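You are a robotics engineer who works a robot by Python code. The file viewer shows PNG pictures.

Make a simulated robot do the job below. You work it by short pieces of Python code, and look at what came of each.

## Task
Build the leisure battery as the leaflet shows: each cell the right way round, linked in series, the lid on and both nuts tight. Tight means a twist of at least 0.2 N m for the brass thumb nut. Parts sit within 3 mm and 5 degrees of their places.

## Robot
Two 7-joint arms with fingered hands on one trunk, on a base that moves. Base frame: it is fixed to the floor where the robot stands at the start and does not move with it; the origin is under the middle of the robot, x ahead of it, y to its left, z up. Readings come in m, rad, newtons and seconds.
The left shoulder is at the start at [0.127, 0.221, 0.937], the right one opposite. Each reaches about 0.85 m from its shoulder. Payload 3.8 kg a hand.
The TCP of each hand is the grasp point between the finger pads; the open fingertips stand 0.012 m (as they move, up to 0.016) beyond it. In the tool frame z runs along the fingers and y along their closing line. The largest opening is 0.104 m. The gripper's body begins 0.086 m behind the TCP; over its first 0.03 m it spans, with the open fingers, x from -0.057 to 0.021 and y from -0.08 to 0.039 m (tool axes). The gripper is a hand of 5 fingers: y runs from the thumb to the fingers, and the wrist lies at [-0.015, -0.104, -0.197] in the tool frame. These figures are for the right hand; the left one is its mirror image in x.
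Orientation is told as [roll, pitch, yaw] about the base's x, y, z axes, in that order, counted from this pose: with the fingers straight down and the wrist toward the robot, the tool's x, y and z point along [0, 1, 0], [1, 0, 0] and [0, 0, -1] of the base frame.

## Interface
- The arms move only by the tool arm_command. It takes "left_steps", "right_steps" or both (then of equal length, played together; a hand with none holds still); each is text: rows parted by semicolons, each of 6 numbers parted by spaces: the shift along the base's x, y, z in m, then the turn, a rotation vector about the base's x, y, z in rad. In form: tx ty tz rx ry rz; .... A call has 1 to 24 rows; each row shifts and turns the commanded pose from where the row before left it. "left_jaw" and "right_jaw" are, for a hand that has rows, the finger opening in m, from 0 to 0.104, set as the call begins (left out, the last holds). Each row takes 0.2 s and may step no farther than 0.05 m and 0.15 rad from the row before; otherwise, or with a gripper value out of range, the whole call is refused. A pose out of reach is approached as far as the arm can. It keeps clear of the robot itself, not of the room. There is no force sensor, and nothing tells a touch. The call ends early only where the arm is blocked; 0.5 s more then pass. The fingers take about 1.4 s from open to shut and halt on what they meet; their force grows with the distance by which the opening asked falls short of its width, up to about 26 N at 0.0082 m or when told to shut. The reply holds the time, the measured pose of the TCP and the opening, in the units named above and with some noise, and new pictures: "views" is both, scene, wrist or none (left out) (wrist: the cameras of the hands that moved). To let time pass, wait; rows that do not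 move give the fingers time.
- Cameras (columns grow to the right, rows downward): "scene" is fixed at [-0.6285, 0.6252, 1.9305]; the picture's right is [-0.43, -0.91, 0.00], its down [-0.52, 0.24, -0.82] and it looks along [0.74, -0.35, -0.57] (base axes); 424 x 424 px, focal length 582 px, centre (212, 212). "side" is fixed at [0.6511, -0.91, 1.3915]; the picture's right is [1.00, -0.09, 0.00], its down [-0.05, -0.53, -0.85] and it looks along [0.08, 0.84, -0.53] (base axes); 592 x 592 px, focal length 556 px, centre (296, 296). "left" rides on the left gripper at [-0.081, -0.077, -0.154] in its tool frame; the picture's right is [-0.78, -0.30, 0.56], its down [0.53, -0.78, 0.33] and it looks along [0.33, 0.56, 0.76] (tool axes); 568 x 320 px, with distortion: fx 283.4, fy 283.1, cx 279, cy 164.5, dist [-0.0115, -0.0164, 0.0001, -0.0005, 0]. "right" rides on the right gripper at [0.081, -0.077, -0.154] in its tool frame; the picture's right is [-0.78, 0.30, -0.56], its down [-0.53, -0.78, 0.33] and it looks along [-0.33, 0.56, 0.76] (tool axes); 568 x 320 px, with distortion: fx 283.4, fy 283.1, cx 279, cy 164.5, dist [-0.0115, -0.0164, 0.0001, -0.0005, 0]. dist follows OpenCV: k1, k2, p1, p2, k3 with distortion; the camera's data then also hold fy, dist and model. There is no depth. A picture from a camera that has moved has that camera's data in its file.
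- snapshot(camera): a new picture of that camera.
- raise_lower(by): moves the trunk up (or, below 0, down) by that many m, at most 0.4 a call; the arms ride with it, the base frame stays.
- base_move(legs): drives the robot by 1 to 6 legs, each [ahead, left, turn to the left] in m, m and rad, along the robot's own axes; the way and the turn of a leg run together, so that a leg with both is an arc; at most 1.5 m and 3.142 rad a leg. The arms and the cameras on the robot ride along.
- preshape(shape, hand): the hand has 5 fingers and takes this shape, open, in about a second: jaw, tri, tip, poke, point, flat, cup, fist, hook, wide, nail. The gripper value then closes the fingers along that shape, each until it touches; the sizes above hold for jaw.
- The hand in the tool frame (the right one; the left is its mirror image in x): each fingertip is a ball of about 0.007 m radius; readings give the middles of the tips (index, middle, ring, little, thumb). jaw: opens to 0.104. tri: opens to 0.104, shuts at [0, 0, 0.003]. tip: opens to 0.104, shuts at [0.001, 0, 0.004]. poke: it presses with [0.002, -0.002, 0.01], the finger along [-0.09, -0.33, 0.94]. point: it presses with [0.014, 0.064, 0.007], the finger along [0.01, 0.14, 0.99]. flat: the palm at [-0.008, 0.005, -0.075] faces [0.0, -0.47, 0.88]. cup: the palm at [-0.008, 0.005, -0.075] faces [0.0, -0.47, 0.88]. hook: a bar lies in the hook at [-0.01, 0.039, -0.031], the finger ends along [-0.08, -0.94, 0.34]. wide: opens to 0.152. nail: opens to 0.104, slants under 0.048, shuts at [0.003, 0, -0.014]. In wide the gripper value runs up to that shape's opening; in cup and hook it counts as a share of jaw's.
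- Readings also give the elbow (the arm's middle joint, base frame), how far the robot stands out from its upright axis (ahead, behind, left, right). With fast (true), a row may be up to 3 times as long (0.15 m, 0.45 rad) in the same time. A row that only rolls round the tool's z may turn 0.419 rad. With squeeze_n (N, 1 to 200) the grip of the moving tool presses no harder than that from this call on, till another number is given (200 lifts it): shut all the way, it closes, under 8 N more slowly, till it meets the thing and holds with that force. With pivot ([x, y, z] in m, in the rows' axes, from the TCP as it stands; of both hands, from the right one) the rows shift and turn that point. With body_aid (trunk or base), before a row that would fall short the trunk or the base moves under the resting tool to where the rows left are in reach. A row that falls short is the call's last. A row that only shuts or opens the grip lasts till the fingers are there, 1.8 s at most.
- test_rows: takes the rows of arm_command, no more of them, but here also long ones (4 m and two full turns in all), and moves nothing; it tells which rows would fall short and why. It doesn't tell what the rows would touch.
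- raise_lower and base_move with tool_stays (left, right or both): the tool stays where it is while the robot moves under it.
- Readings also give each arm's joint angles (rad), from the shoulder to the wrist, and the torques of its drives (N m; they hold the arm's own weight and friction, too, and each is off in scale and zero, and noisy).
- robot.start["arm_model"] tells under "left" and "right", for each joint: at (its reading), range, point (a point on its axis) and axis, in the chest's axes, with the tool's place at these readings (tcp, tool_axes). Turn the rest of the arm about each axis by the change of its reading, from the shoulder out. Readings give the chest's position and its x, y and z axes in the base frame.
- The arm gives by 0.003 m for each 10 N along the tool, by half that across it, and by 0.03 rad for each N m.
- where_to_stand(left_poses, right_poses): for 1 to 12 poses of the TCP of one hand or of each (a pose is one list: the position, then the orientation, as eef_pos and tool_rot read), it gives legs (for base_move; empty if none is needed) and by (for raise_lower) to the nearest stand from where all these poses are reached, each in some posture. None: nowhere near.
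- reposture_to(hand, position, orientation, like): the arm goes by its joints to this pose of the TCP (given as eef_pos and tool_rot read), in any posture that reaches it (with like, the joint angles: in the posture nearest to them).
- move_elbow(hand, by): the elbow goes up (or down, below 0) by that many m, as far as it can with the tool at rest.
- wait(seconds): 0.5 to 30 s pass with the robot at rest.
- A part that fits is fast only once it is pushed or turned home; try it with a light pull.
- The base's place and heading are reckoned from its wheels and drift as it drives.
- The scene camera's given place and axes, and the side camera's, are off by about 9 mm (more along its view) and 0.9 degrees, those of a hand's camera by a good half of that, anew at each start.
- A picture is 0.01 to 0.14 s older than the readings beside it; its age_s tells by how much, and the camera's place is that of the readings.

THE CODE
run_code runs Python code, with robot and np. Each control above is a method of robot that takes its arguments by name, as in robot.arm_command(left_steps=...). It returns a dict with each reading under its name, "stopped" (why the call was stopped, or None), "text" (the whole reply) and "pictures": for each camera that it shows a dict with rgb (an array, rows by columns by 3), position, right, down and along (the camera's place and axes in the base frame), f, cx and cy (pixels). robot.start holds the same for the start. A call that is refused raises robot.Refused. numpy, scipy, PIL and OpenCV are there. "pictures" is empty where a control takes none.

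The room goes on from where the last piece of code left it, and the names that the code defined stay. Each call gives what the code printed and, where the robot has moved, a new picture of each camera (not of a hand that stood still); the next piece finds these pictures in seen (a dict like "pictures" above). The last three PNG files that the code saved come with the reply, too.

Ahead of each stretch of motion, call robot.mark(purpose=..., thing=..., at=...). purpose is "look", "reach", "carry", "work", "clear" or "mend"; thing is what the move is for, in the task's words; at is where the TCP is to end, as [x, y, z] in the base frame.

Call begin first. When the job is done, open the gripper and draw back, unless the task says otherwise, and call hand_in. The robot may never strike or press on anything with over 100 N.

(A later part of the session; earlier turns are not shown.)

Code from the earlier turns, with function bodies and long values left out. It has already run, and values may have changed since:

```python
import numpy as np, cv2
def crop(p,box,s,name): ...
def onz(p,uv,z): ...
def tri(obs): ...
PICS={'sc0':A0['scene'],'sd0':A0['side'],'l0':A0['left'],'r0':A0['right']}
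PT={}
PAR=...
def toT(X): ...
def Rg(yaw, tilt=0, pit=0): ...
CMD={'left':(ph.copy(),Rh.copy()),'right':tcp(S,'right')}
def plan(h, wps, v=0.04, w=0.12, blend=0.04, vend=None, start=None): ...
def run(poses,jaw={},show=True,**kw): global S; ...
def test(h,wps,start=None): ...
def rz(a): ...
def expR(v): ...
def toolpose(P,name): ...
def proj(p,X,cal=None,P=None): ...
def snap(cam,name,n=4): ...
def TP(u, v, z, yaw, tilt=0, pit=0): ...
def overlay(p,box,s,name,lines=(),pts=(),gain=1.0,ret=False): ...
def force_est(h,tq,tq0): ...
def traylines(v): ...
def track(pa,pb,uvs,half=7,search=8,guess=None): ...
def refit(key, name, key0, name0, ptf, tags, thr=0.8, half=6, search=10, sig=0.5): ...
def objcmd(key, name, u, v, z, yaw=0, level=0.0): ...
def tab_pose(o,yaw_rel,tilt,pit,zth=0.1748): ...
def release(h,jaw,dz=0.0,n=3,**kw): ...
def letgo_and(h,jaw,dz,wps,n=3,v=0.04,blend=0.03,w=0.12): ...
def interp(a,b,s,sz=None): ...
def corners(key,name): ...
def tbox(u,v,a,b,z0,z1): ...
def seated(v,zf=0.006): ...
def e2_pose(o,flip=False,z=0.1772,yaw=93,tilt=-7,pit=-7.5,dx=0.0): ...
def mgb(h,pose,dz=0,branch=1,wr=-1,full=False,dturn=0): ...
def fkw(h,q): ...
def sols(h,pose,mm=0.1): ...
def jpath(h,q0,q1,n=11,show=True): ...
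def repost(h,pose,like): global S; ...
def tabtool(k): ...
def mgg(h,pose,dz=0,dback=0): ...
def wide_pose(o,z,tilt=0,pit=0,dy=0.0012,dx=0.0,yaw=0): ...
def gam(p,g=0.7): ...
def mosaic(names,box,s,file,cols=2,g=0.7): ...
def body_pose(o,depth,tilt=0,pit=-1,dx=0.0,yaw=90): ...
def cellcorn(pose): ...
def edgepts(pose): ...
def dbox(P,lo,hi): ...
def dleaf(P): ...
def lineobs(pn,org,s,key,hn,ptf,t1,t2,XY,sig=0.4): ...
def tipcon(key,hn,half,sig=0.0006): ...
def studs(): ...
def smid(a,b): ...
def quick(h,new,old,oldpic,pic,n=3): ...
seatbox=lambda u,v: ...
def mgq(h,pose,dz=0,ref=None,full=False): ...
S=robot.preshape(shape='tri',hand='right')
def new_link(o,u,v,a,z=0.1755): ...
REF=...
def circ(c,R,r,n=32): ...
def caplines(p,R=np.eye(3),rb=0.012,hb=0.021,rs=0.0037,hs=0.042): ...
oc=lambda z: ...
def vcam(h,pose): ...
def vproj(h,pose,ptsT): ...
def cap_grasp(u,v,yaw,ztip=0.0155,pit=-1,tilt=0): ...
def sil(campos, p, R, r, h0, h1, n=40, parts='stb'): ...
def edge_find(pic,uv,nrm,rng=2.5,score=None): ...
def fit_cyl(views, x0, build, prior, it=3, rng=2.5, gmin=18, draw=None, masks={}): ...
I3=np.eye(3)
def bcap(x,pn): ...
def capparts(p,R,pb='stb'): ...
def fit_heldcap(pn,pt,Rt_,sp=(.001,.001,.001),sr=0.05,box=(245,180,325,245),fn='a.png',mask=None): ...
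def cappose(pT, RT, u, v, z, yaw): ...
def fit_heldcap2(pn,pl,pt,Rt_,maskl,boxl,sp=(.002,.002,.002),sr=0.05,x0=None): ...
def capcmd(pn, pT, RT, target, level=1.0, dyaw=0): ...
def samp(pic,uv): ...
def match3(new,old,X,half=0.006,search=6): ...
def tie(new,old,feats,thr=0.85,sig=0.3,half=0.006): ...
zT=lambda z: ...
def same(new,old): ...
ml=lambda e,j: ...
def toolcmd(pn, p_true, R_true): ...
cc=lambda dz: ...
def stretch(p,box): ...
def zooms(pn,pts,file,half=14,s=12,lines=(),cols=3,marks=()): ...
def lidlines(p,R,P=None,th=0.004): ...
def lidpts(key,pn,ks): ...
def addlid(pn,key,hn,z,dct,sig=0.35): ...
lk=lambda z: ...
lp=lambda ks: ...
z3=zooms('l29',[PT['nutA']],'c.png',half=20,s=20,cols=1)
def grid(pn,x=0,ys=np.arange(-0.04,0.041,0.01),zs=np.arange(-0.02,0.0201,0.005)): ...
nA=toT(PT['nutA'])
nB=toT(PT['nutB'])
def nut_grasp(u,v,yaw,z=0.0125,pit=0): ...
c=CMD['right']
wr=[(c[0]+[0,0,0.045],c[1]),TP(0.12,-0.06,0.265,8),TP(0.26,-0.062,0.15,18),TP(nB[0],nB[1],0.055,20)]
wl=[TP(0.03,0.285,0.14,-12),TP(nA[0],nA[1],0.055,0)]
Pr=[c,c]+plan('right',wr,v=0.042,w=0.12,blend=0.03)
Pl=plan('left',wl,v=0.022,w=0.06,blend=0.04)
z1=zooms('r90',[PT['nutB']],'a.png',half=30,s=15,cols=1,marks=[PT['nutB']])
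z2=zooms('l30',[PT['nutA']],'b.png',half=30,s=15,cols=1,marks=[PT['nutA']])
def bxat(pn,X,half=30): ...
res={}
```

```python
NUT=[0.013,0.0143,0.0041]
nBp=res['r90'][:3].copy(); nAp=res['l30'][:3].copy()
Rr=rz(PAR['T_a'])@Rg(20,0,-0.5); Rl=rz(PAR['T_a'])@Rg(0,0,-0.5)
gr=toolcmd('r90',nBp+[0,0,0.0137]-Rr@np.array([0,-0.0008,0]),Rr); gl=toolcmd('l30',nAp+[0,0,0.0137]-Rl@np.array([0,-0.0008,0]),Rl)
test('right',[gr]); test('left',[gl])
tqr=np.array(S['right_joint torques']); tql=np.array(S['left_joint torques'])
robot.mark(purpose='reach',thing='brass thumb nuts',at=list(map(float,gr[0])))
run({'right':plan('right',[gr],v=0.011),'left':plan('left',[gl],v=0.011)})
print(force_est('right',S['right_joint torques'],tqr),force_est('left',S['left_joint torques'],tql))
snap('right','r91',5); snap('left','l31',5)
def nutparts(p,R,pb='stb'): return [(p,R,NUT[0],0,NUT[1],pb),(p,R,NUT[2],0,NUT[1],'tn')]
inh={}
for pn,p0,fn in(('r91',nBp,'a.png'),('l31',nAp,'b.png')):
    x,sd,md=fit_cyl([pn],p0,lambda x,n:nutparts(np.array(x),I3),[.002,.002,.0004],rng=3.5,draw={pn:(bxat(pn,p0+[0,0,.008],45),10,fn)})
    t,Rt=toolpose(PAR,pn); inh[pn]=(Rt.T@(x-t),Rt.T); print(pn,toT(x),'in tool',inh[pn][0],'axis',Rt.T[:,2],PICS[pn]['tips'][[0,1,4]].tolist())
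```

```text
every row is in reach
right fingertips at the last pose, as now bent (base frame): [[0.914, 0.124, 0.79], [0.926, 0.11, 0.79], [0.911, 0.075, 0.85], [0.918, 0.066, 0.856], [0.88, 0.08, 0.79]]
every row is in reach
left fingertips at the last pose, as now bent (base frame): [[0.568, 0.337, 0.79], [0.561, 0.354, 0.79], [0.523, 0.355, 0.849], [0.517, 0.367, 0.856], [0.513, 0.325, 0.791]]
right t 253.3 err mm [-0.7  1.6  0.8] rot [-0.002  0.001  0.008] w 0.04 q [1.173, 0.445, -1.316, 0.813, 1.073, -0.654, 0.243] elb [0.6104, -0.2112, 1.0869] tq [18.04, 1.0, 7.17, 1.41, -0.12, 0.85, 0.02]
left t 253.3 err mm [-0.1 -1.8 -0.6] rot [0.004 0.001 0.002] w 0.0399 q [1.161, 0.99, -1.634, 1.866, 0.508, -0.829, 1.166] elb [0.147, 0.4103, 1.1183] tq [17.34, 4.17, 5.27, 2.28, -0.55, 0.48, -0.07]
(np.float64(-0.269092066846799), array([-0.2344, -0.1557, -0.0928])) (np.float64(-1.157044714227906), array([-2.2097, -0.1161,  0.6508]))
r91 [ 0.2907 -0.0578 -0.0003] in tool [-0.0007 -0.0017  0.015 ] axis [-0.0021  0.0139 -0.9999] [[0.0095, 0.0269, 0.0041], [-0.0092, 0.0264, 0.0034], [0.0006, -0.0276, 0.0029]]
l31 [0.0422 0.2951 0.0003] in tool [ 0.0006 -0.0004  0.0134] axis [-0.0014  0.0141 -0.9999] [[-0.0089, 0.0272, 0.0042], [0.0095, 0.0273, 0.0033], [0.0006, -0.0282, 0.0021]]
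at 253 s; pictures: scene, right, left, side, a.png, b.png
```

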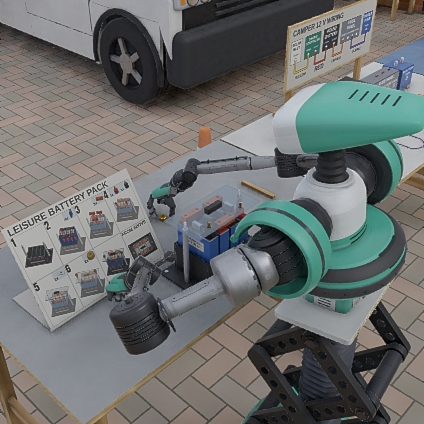

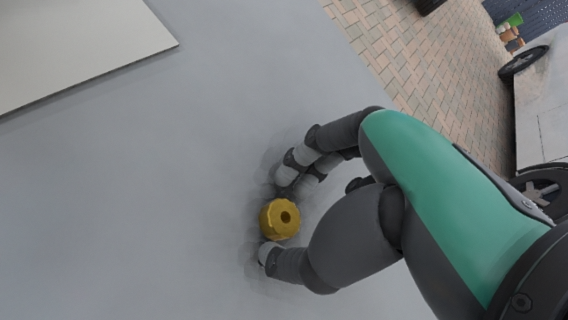

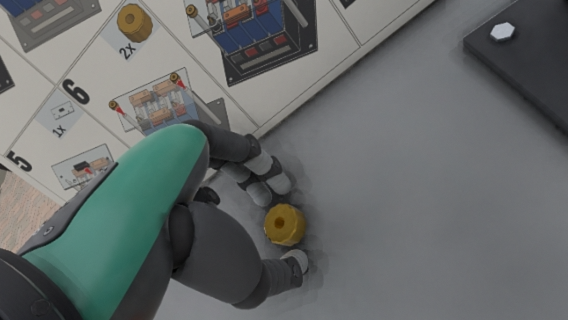

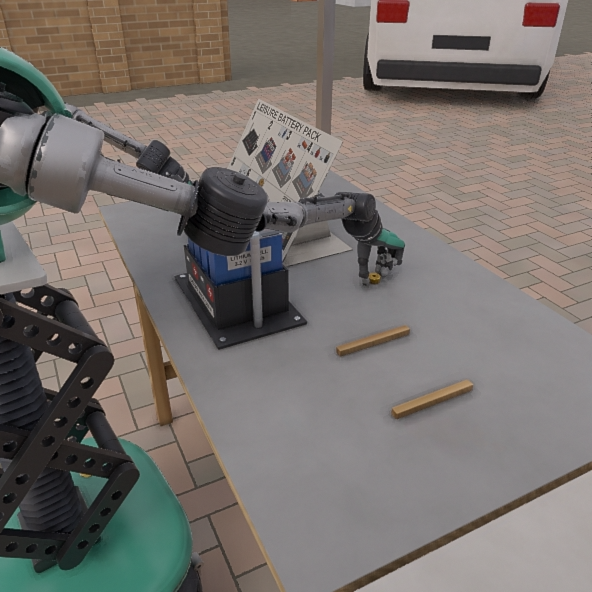

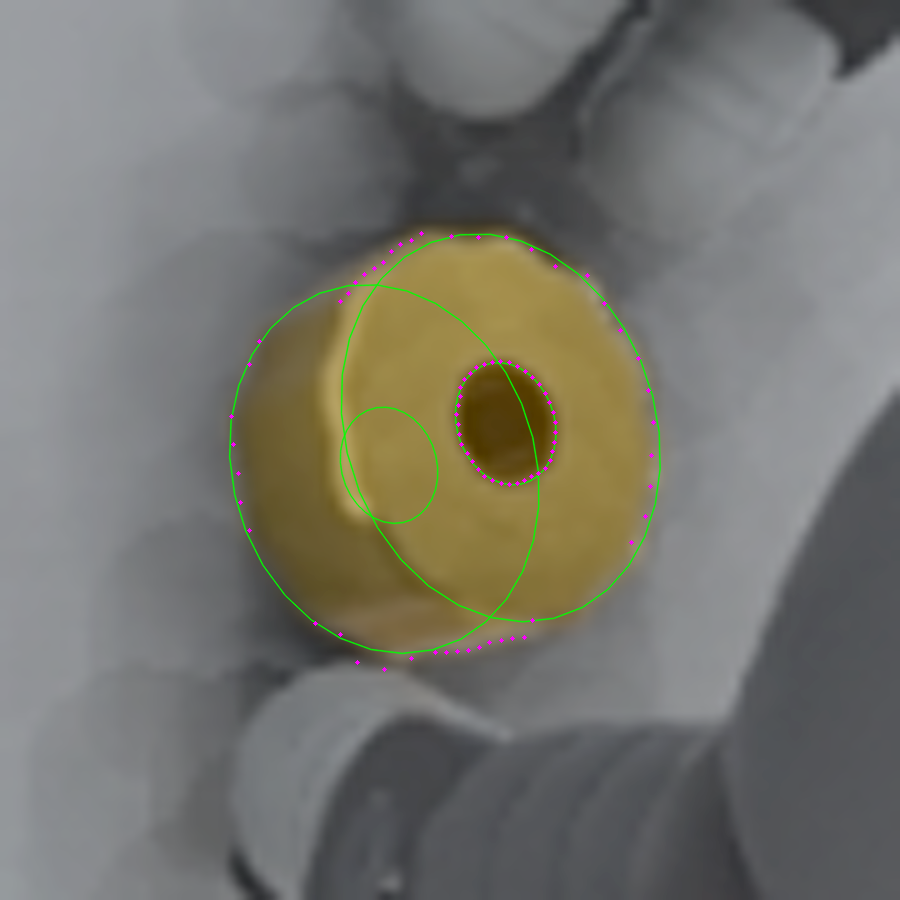

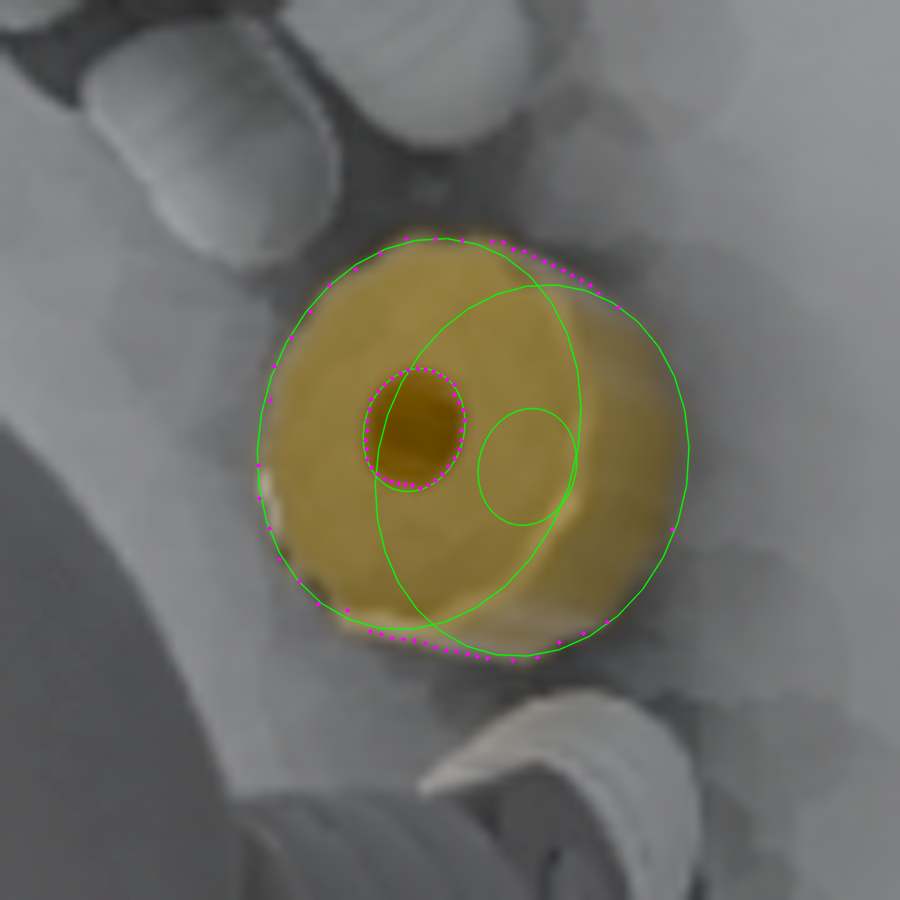

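```python
c=CMD['right']; gr2=(c[0]+[0,0,-0.0013],c[1]); cl=CMD['left']
run({'right':[gr2,gr2,gr2,gr2,gr2],'left':[cl]},{'right':0.0,'left':0.0},squeeze_n=14)
snap('right','r92',5); snap('left','l32',5)
NB={'right':(235,172,325,262),'left':(240,180,330,270)}
def fit_heldnut(pn,pt,Rt_,sp=(.0015,.0015,.0005),sr=0.04,fn='a.png',rng=3.5,mask=None):
    t,Rt=toolpose(PAR,pn); hh=PICS[pn]['cam']
    def b(x,_):
        R=Rt@expR(np.r_[x[3:5],0])@Rt_; c=t+Rt@(pt+x[:3])+Rt@Rt_@[0,0,0.01]
        return nutparts(c-R@[0,0,0.01],R)
    x,sd,md=fit_cyl([pn],np.zeros(5),b,list(sp)+[sr,sr],rng=rng,it=4,draw={pn:(NB[hh],10,fn)},masks={} if mask is None else {pn:mask})
    p,R=b(x,pn)[0][:2]; print(pn,'d',np.round(x,4),'sd',np.round(sd,4),'med',round(md,2))
    pT,RT=Rt.T@(p-t),Rt.T@R; print(' base in tool',pT,'axis in tool',RT[:,2],'| in T',toT(p),'axis',rz(-PAR['T_a'])@R[:,2])
    tp=(PICS[pn]['tips'][[0,1,4]]-pT)@RT; print(' tip radii',np.hypot(tp[:,0],tp[:,1]),'heights',tp[:,2])
    return pT,RT
nr1=fit_heldnut('r92',inh['r91'][0]+[0,0.0005,-0.001],inh['r91'][1],fn='a.png'); nl1=fit_heldnut('l32',*inh['l31'],fn='b.png')
```

```text
right t 254.8 err mm [-0.1  1.1  1. ] rot [-0.002  0.001  0.008] w 0.0208 q [1.171, 0.442, -1.316, 0.806, 1.075, -0.651, 0.239] elb [0.6065, -0.2075, 1.0875] tq [18.33, 0.88, 7.65, 1.22, 0.03, 0.95, -0.06]
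left t 254.8 err mm [-0.2 -1.9 -0.7] rot [0.004 0.001 0.002] w 0.0194 q [1.161, 0.99, -1.634, 1.866, 0.508, -0.829, 1.166] elb [0.147, 0.4103, 1.1183] tq [17.82, 3.6, 5.59, 2.24, -0.5, 0.48, -0.09]
r92 d [-0.0046  0.0049  0.0061 -0.0293 -0.0149] sd [0.0005 0.0005 0.0009 0.0156 0.0164] med 0.15
 base in tool [-0.0055  0.004   0.0201] axis in tool [ 0.0129 -0.0154 -0.9998] | in T [ 0.2973 -0.0608 -0.0066] axis [-0.0326  0.0037  0.9995]
 tip radii [0.0181 0.014  0.0221] heights [0.0167 0.0174 0.0181]
l32 d [ 0.0022  0.0018  0.0031 -0.0407 -0.0395] sd [0.0005 0.0004 0.0009 0.017  0.016 ] med 0.17
 base in tool [0.0024 0.0018 0.0166] axis in tool [ 0.0381 -0.0266 -0.9989] | in T [ 0.0443  0.2968 -0.0029] axis [-0.0406  0.0393  0.9984]
 tip radii [0.0182 0.017  0.0191] heights [0.0113 0.0119 0.0143]
at 255 s; pictures: scene, right, left, side, a.png, b.png
```

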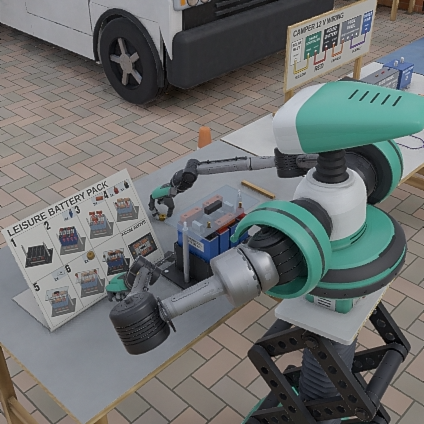

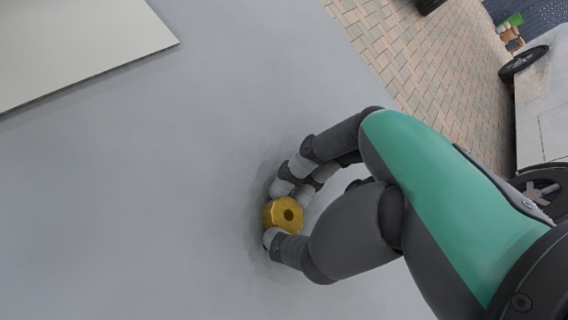

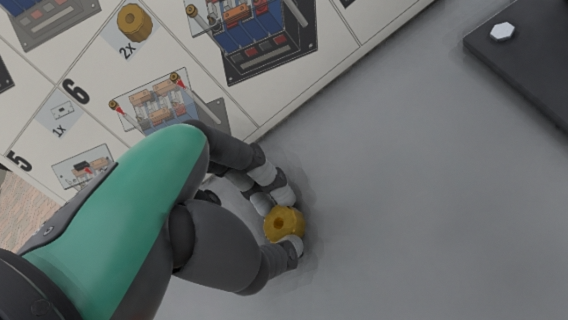

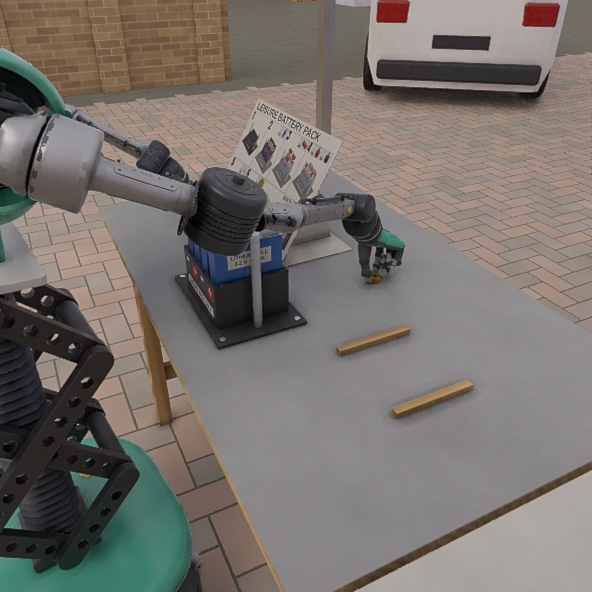

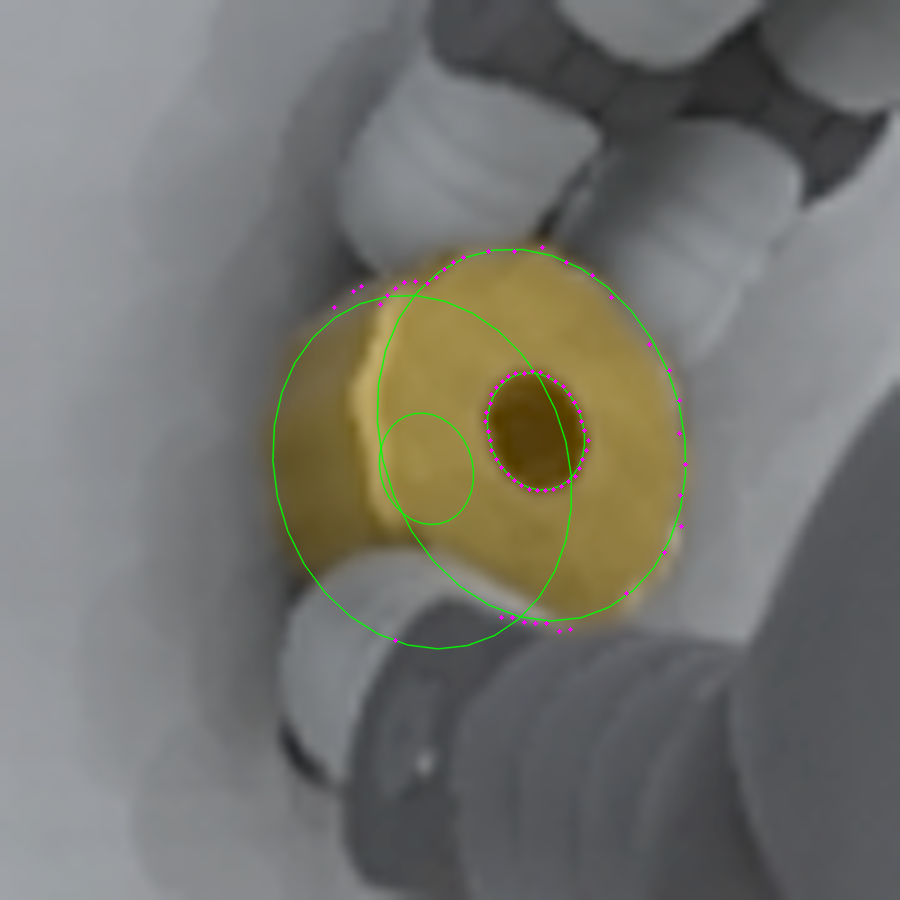

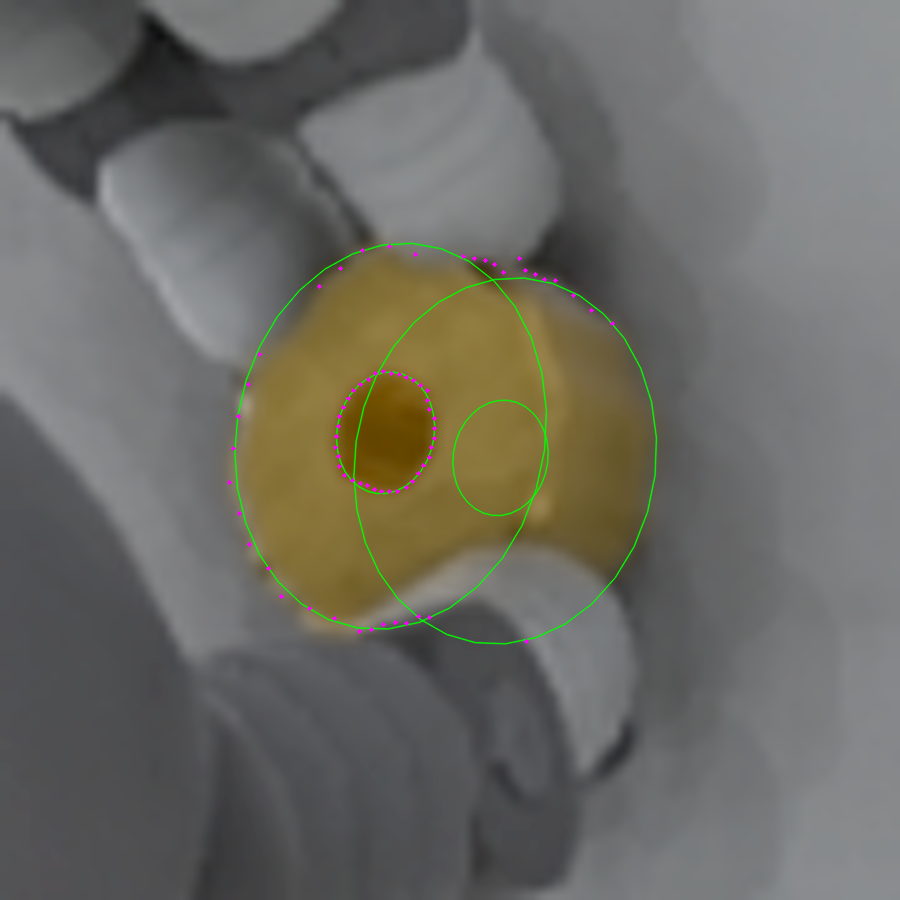

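```python
def fit_heldnut(pn,pt,Rt_,sp=.002,sr=0.02,fn='a.png',rng=3.5,mask=None):
    t,Rt=toolpose(PAR,pn); hh=PICS[pn]['cam']
    def b(x,_):
        R=Rt@expR(np.r_[x[2:4],0])@Rt_; c=t+Rt@(pt+[x[0],x[1],0])+Rt@Rt_@[0,0,NUT[1]]
        return nutparts(c-R@[0,0,NUT[1]],R)
    x,sd,md=fit_cyl([pn],np.zeros(4),b,[sp,sp,sr,sr],rng=rng,it=4,draw={pn:(NB[hh],10,fn)},masks={} if mask is None else {pn:mask})
    p,R=b(x,pn)[0][:2]; print(pn,'d',np.round(x,4),'med',round(md,2))
    pT,RT=Rt.T@(p-t),Rt.T@R; print(' base in tool',pT,'axis in tool',RT[:,2],'| in T',toT(p),'axis',rz(-PAR['T_a'])@R[:,2],'hole px',np.round(proj(PICS[pn],p+R@[0,0,NUT[1]]),2))
    tp=(PICS[pn]['tips'][[0,1,4]]-pT)@RT; print(' tip radii',np.hypot(tp[:,0],tp[:,1]),'heights',tp[:,2])
    return pT,RT
nr1=fit_heldnut('r92',np.array([-0.002,0.001,0.0138]),inh['r91'][1],fn='a.png'); nl1=fit_heldnut('l32',*inh['l31'],fn='b.png')
print(S['right_fingertips'],S['left_fingertips'])
cr_,cl_=CMD['right'],CMD['left']
wl=[(cl_[0]+[0,0,0.07],cl_[1]),TP(0.02,0.235,0.235,12),TP(0.002,0.135,0.262,26),cappose(*nl1,0,0.1122,0.238,30)]
wr=[(cr_[0]+[0,0,0.07],cr_[1]),TP(0.19,-0.125,0.225,60),TP(0.07,-0.145,0.27,135),TP(0.005,-0.118,0.265,187),cappose(*nr1,0,-0.1122,0.238,195)]
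print([mgq('left',w) for w in wl],[mgq('right',w) for w in wr]); test('left',wl); test('right',wr)
for y in(30,-30,-90,-150,-180): print('L',y,mgq('left',TP(0,0.1122,0.225,y),full=True))
for y in(210,195,150,100,50): print('R',y,mgq('right',TP(0,-0.1122,0.225,y),full=True))
```

```text
r92 d [ 0.0003 -0.0008  0.0074  0.0085] med 0.15
 base in tool [-0.0016  0.0001  0.0138] axis in tool [-0.0106  0.0213 -0.9997] | in T [ 0.2922 -0.0586 -0.0003] axis [ 0.01   -0.0053  0.9999] hole px [288.69 215.14]
 tip radii [0.0177 0.0183 0.0183] heights [0.0105 0.0117 0.011 ]
l32 d [ 0.0007  0.0001  0.0011 -0.0465] med 0.2
 base in tool [ 0.0006 -0.0003  0.0134] axis in tool [ 0.0451  0.0151 -0.9989] | in T [0.0422 0.295  0.0003] axis [0.0011 0.0464 0.9989] hole px [278.5  223.26]
 tip radii [0.0186 0.0193 0.0174] heights [0.0087 0.0095 0.0104]
[[0.0097, 0.0139, 0.0035], [-0.0084, 0.0174, 0.0025], [-0.0248, -0.0062, -0.058], [-0.0362, -0.0076, -0.0649], [-0.0006, -0.0179, 0.0024]] [[-0.0082, 0.016, 0.0045], [0.0092, 0.0173, 0.0045], [0.0244, -0.0071, -0.0586], [0.036, -0.0067, -0.0652], [0.0004, -0.0175, 0.0027]]
[0.52, 0.31, 0.4, 0.49] [0.97, 0.98, 0.4, 0.24, 0.24]
every row is in reach
left fingertips at the last pose, as now bent (base frame): [[0.585, 0.156, 1.027], [0.572, 0.168, 1.028], [0.546, 0.155, 1.091], [0.537, 0.163, 1.098], [0.557, 0.134, 1.028]]
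every row is in reach
right fingertips at the last pose, as now bent (base frame): [[0.644, -0.076, 1.029], [0.632, -0.064, 1.03], [0.643, -0.035, 1.091], [0.637, -0.026, 1.097], [0.665, -0.049, 1.029]]
L 30 (0.45, array([ 2.02,  0.37, -1.91,  2.06,  1.21, -1.53,  2.07]))
L -30 (0.35, array([ 0.79,  0.44, -0.72,  2.16,  0.72, -1.64,  0.39]))
L -90 (0.73, array([ 1.36,  0.67, -1.24,  1.79,  1.78, -1.25, -0.69]))
L -150 (0.42, array([ 1.82,  0.31, -1.83,  1.31,  2.41, -1.59, -1.86]))
L -180 (0.27, array([ 1.99,  0.08, -2.12,  1.18,  2.54, -1.73, -2.4 ]))
R 210 (0.24, array([ 2.22,  0.59, -2.32,  1.71,  2.29, -1.73, -2.72]))
R 195 (0.27, array([ 2.14,  0.69, -2.23,  1.67,  2.33, -1.74, -2.49]))
R 150 (0.47, array([ 2.04,  0.96, -2.07,  1.72,  2.39, -1.53, -1.86]))
R 100 (0.51, array([ 2.  ,  1.3 , -1.97,  2.  ,  2.19, -1.12, -1.08]))
R 50 (0.17, array([ 1.77,  1.52, -1.71,  2.35,  1.48, -0.91,  0.13]))
at 255 s; pictures: scene, side, a.png, b.png
```

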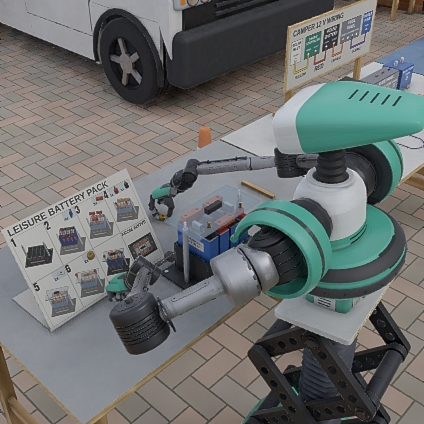

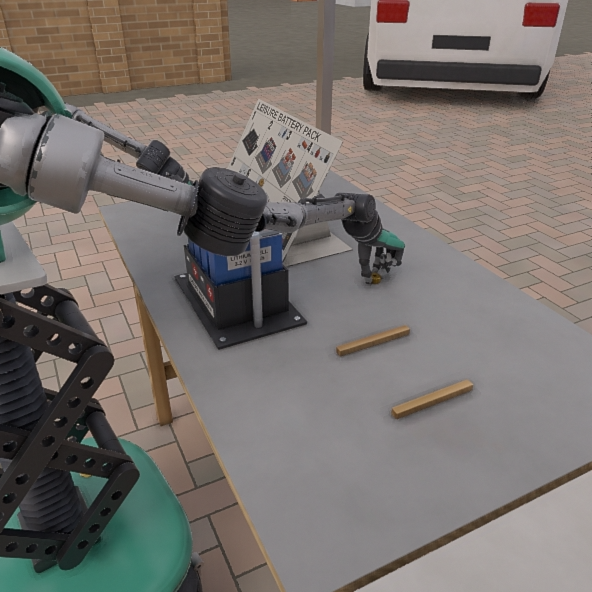

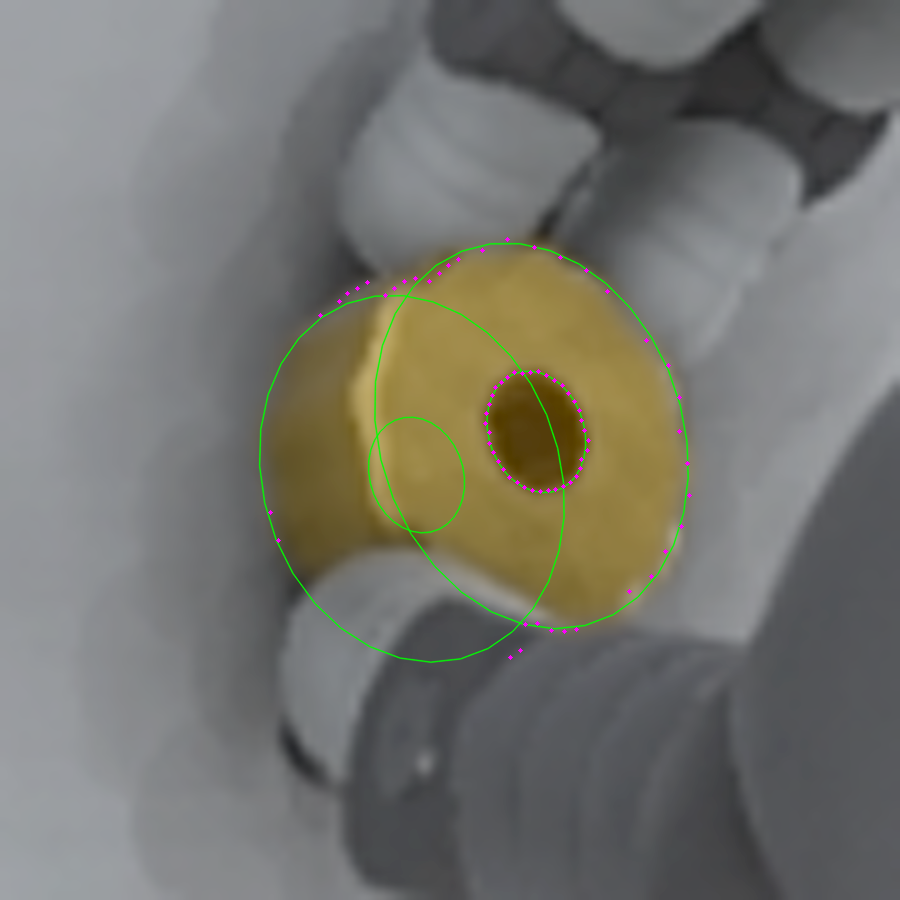

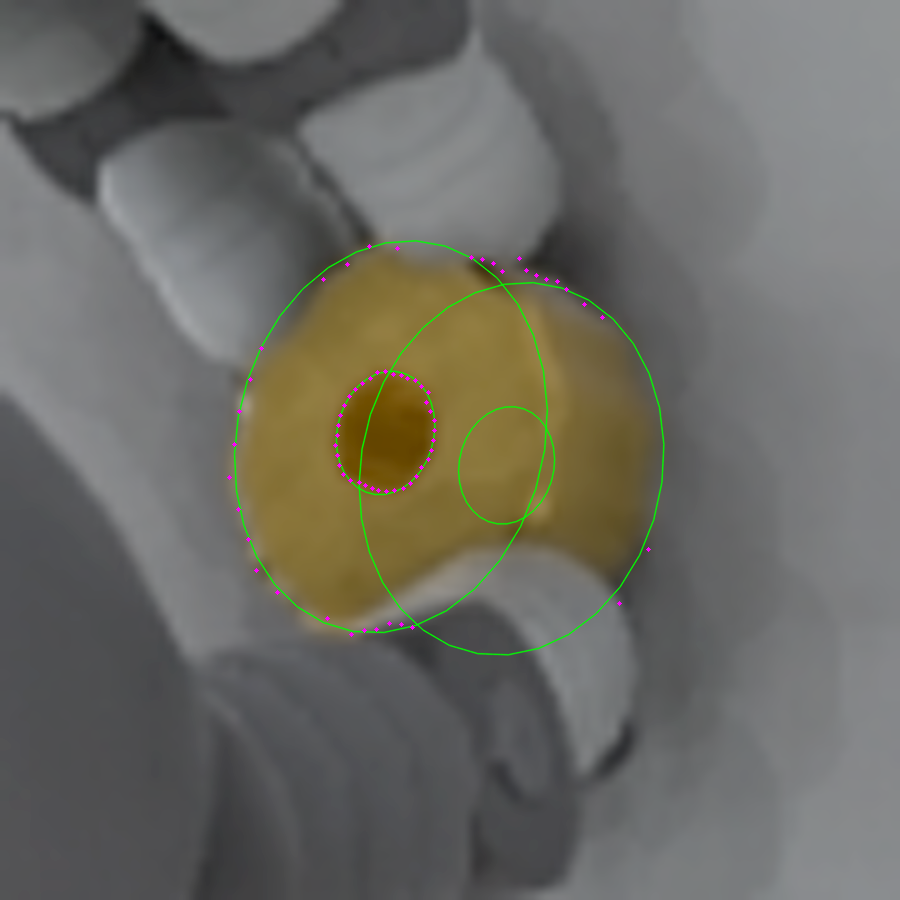

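```python
nl1=(np.array([0.0013,-0.0003,0.0134]),inh['l31'][1]); nr1=(np.array([-0.0017,0.0001,0.0138]),inh['r91'][1])
wl[-1]=cappose(*nl1,0,0.1122,0.240,30); wr[-1]=cappose(*nr1,0,-0.1122,0.240,195)
Pr=plan('right',wr,v=0.04,w=0.14,blend=0.03); Pl=plan('left',wl,v=0.018,w=0.06,blend=0.03); print(len(Pr),len(Pl))
robot.mark(purpose='carry',thing='brass thumb nuts, one to each post',at=list(map(float,wr[-1][0])))
run({'right':Pr,'left':Pl})
snap('right','r93',5); snap('left','l33',5); snap('side','sd93',4); snap('scene','sc93',4)
print(S['right_fingertips'],S['left_fingertips'])
overlay(PICS['r93'],(120,130,420,320),4,'a.png',pts=REF,gain=1.3)
overlay(PICS['l33'],(220,130,520,320),4,'b.png',pts=REF,gain=1.3)
```

```text
26 23
right t 261.2 err mm [-0.3  3.3 -1.5] rot [ 0.    -0.001  0.004] w 0.0191 q [1.817, 0.799, -1.712, 1.653, 2.15, -2.012, -2.313] elb [0.6321, -0.2991, 1.2355] tq [14.65, -0.66, 10.13, -1.37, 0.9, -0.56, 0.04]
left t 261.2 err mm [ 0.2 -0.3  0.5] rot [-0.003  0.001  0.003] w 0.0193 q [1.71, 0.421, -1.545, 2.049, 1.026, -1.847, 1.909] elb [0.3168, 0.3524, 1.2231] tq [20.77, 1.91, 5.9, 0.28, -0.74, -0.31, -0.09]
[[0.0093, 0.0129, 0.0035], [-0.0107, 0.0167, 0.0028], [-0.0254, -0.0053, -0.0659], [-0.0378, -0.0057, -0.07], [-0.0006, -0.0179, 0.0024]] [[-0.0082, 0.016, 0.0045], [0.0092, 0.0173, 0.0045], [0.0261, -0.0045, -0.0647], [0.0376, -0.0063, -0.0702], [0.0004, -0.0175, 0.0027]]
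at 261 s; pictures: scene, right, left, side, a.png, b.png
```

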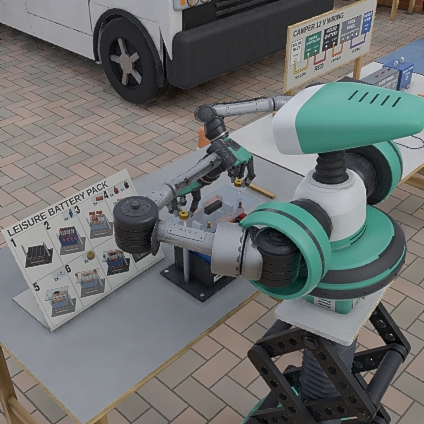

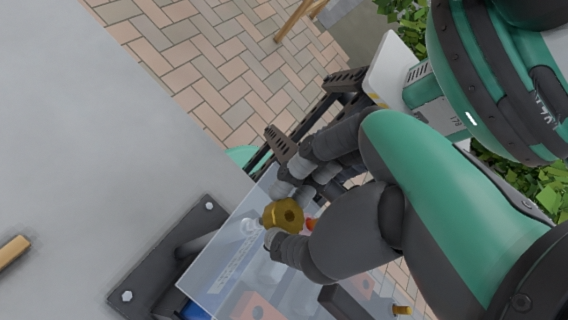

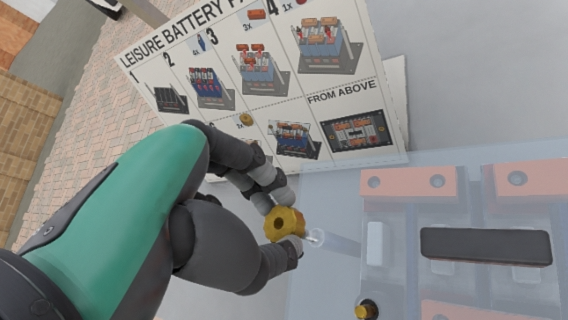

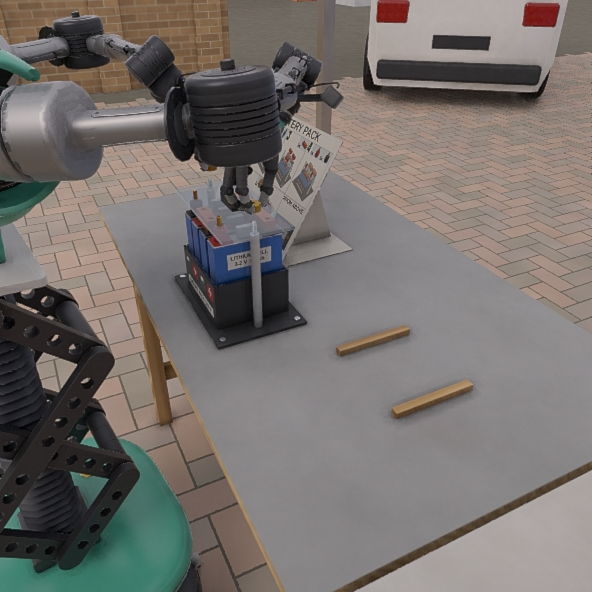

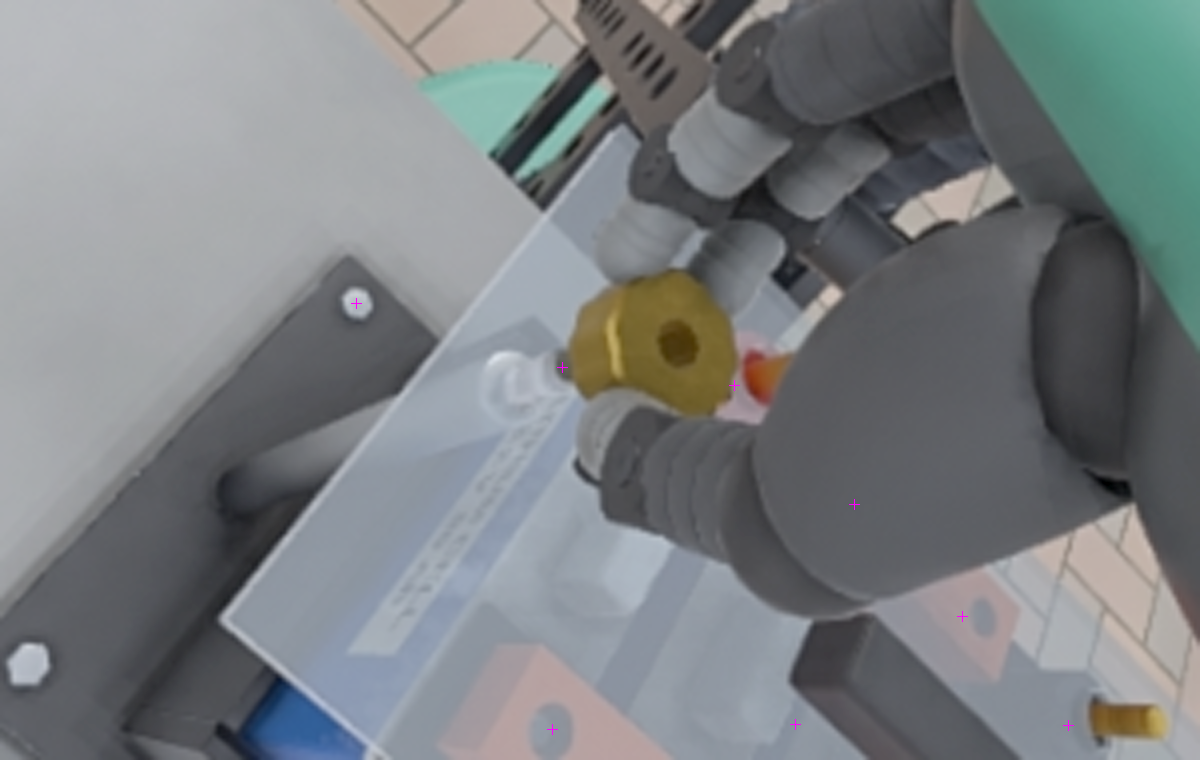

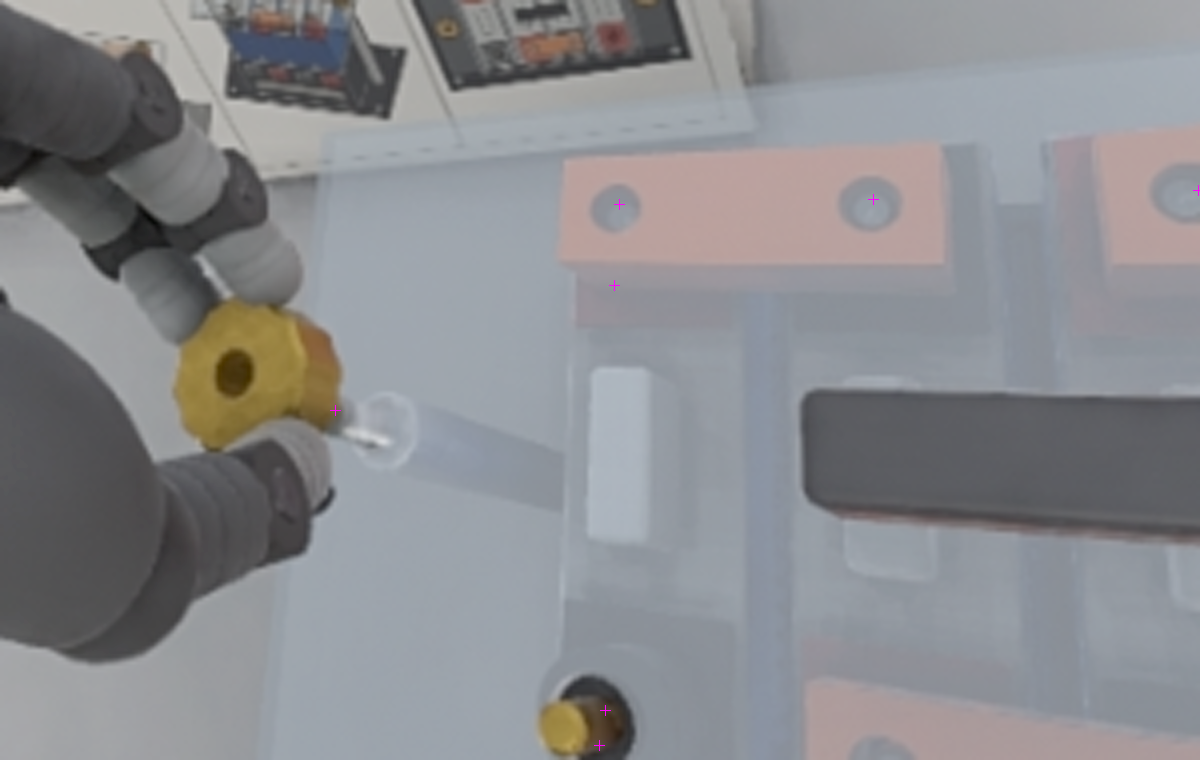

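```python
nr2=fit_heldnut('r93',*nr1,sr=0.01,fn='x.png'); nl2=fit_heldnut('l33',*nl1,sr=0.01,fn='y.png')
def nutlines(pn,pr):
    t,Rt=toolpose(PAR,pn); p,R=t+Rt@pr[0],Rt@pr[1]
    return [circ(p,R,NUT[0]),circ(p+R@[0,0,NUT[1]],R,NUT[0]),circ(p+R@[0,0,NUT[1]],R,NUT[2])]
def postlines(k): return [(circ(PT['s'+k],I3,0.008),(255,0,0)),(circ(PT['p'+k],I3,0.004),(255,0,0))]
overlay(stretch(PICS['r93'],(230,190,310,250)),(230,190,310,250),14,'a.png',lines=nutlines('r93',nr2)+postlines('R'))
overlay(stretch(PICS['l33'],(255,195,335,255)),(255,195,335,255),14,'b.png',lines=nutlines('l33',nl2)+postlines('L'))
overlay(stretch(PICS['sd93'],(230,190,280,250)),(230,190,280,250),16,'c.png',lines=nutlines('r93',nr2)+postlines('R'))
```

```text
r93 d [-0.0009 -0.     -0.0004  0.0037] med 0.2
 base in tool [-0.0025  0.0001  0.0138] axis in tool [-0.0058  0.0134 -0.9999] | in T [ 0.0006 -0.1091  0.2394] axis [-0.0025  0.0024  1.    ] hole px [289.57 215.93]
 tip radii [0.0174 0.0184 0.0182] heights [0.0104 0.0113 0.0111]
l33 d [-0.     -0.      0.0045 -0.0492] med 0.13
 base in tool [ 0.0005 -0.0004  0.0134] axis in tool [ 0.0478  0.0186 -0.9987] | in T [0.0011 0.1111 0.2401] axis [-0.0171  0.0448  0.9988] hole px [278.54 223.3 ]
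 tip radii [0.0186 0.0193 0.0173] heights [0.0088 0.0096 0.0103]
at 261 s; pictures: a.png, b.png, c.png
```

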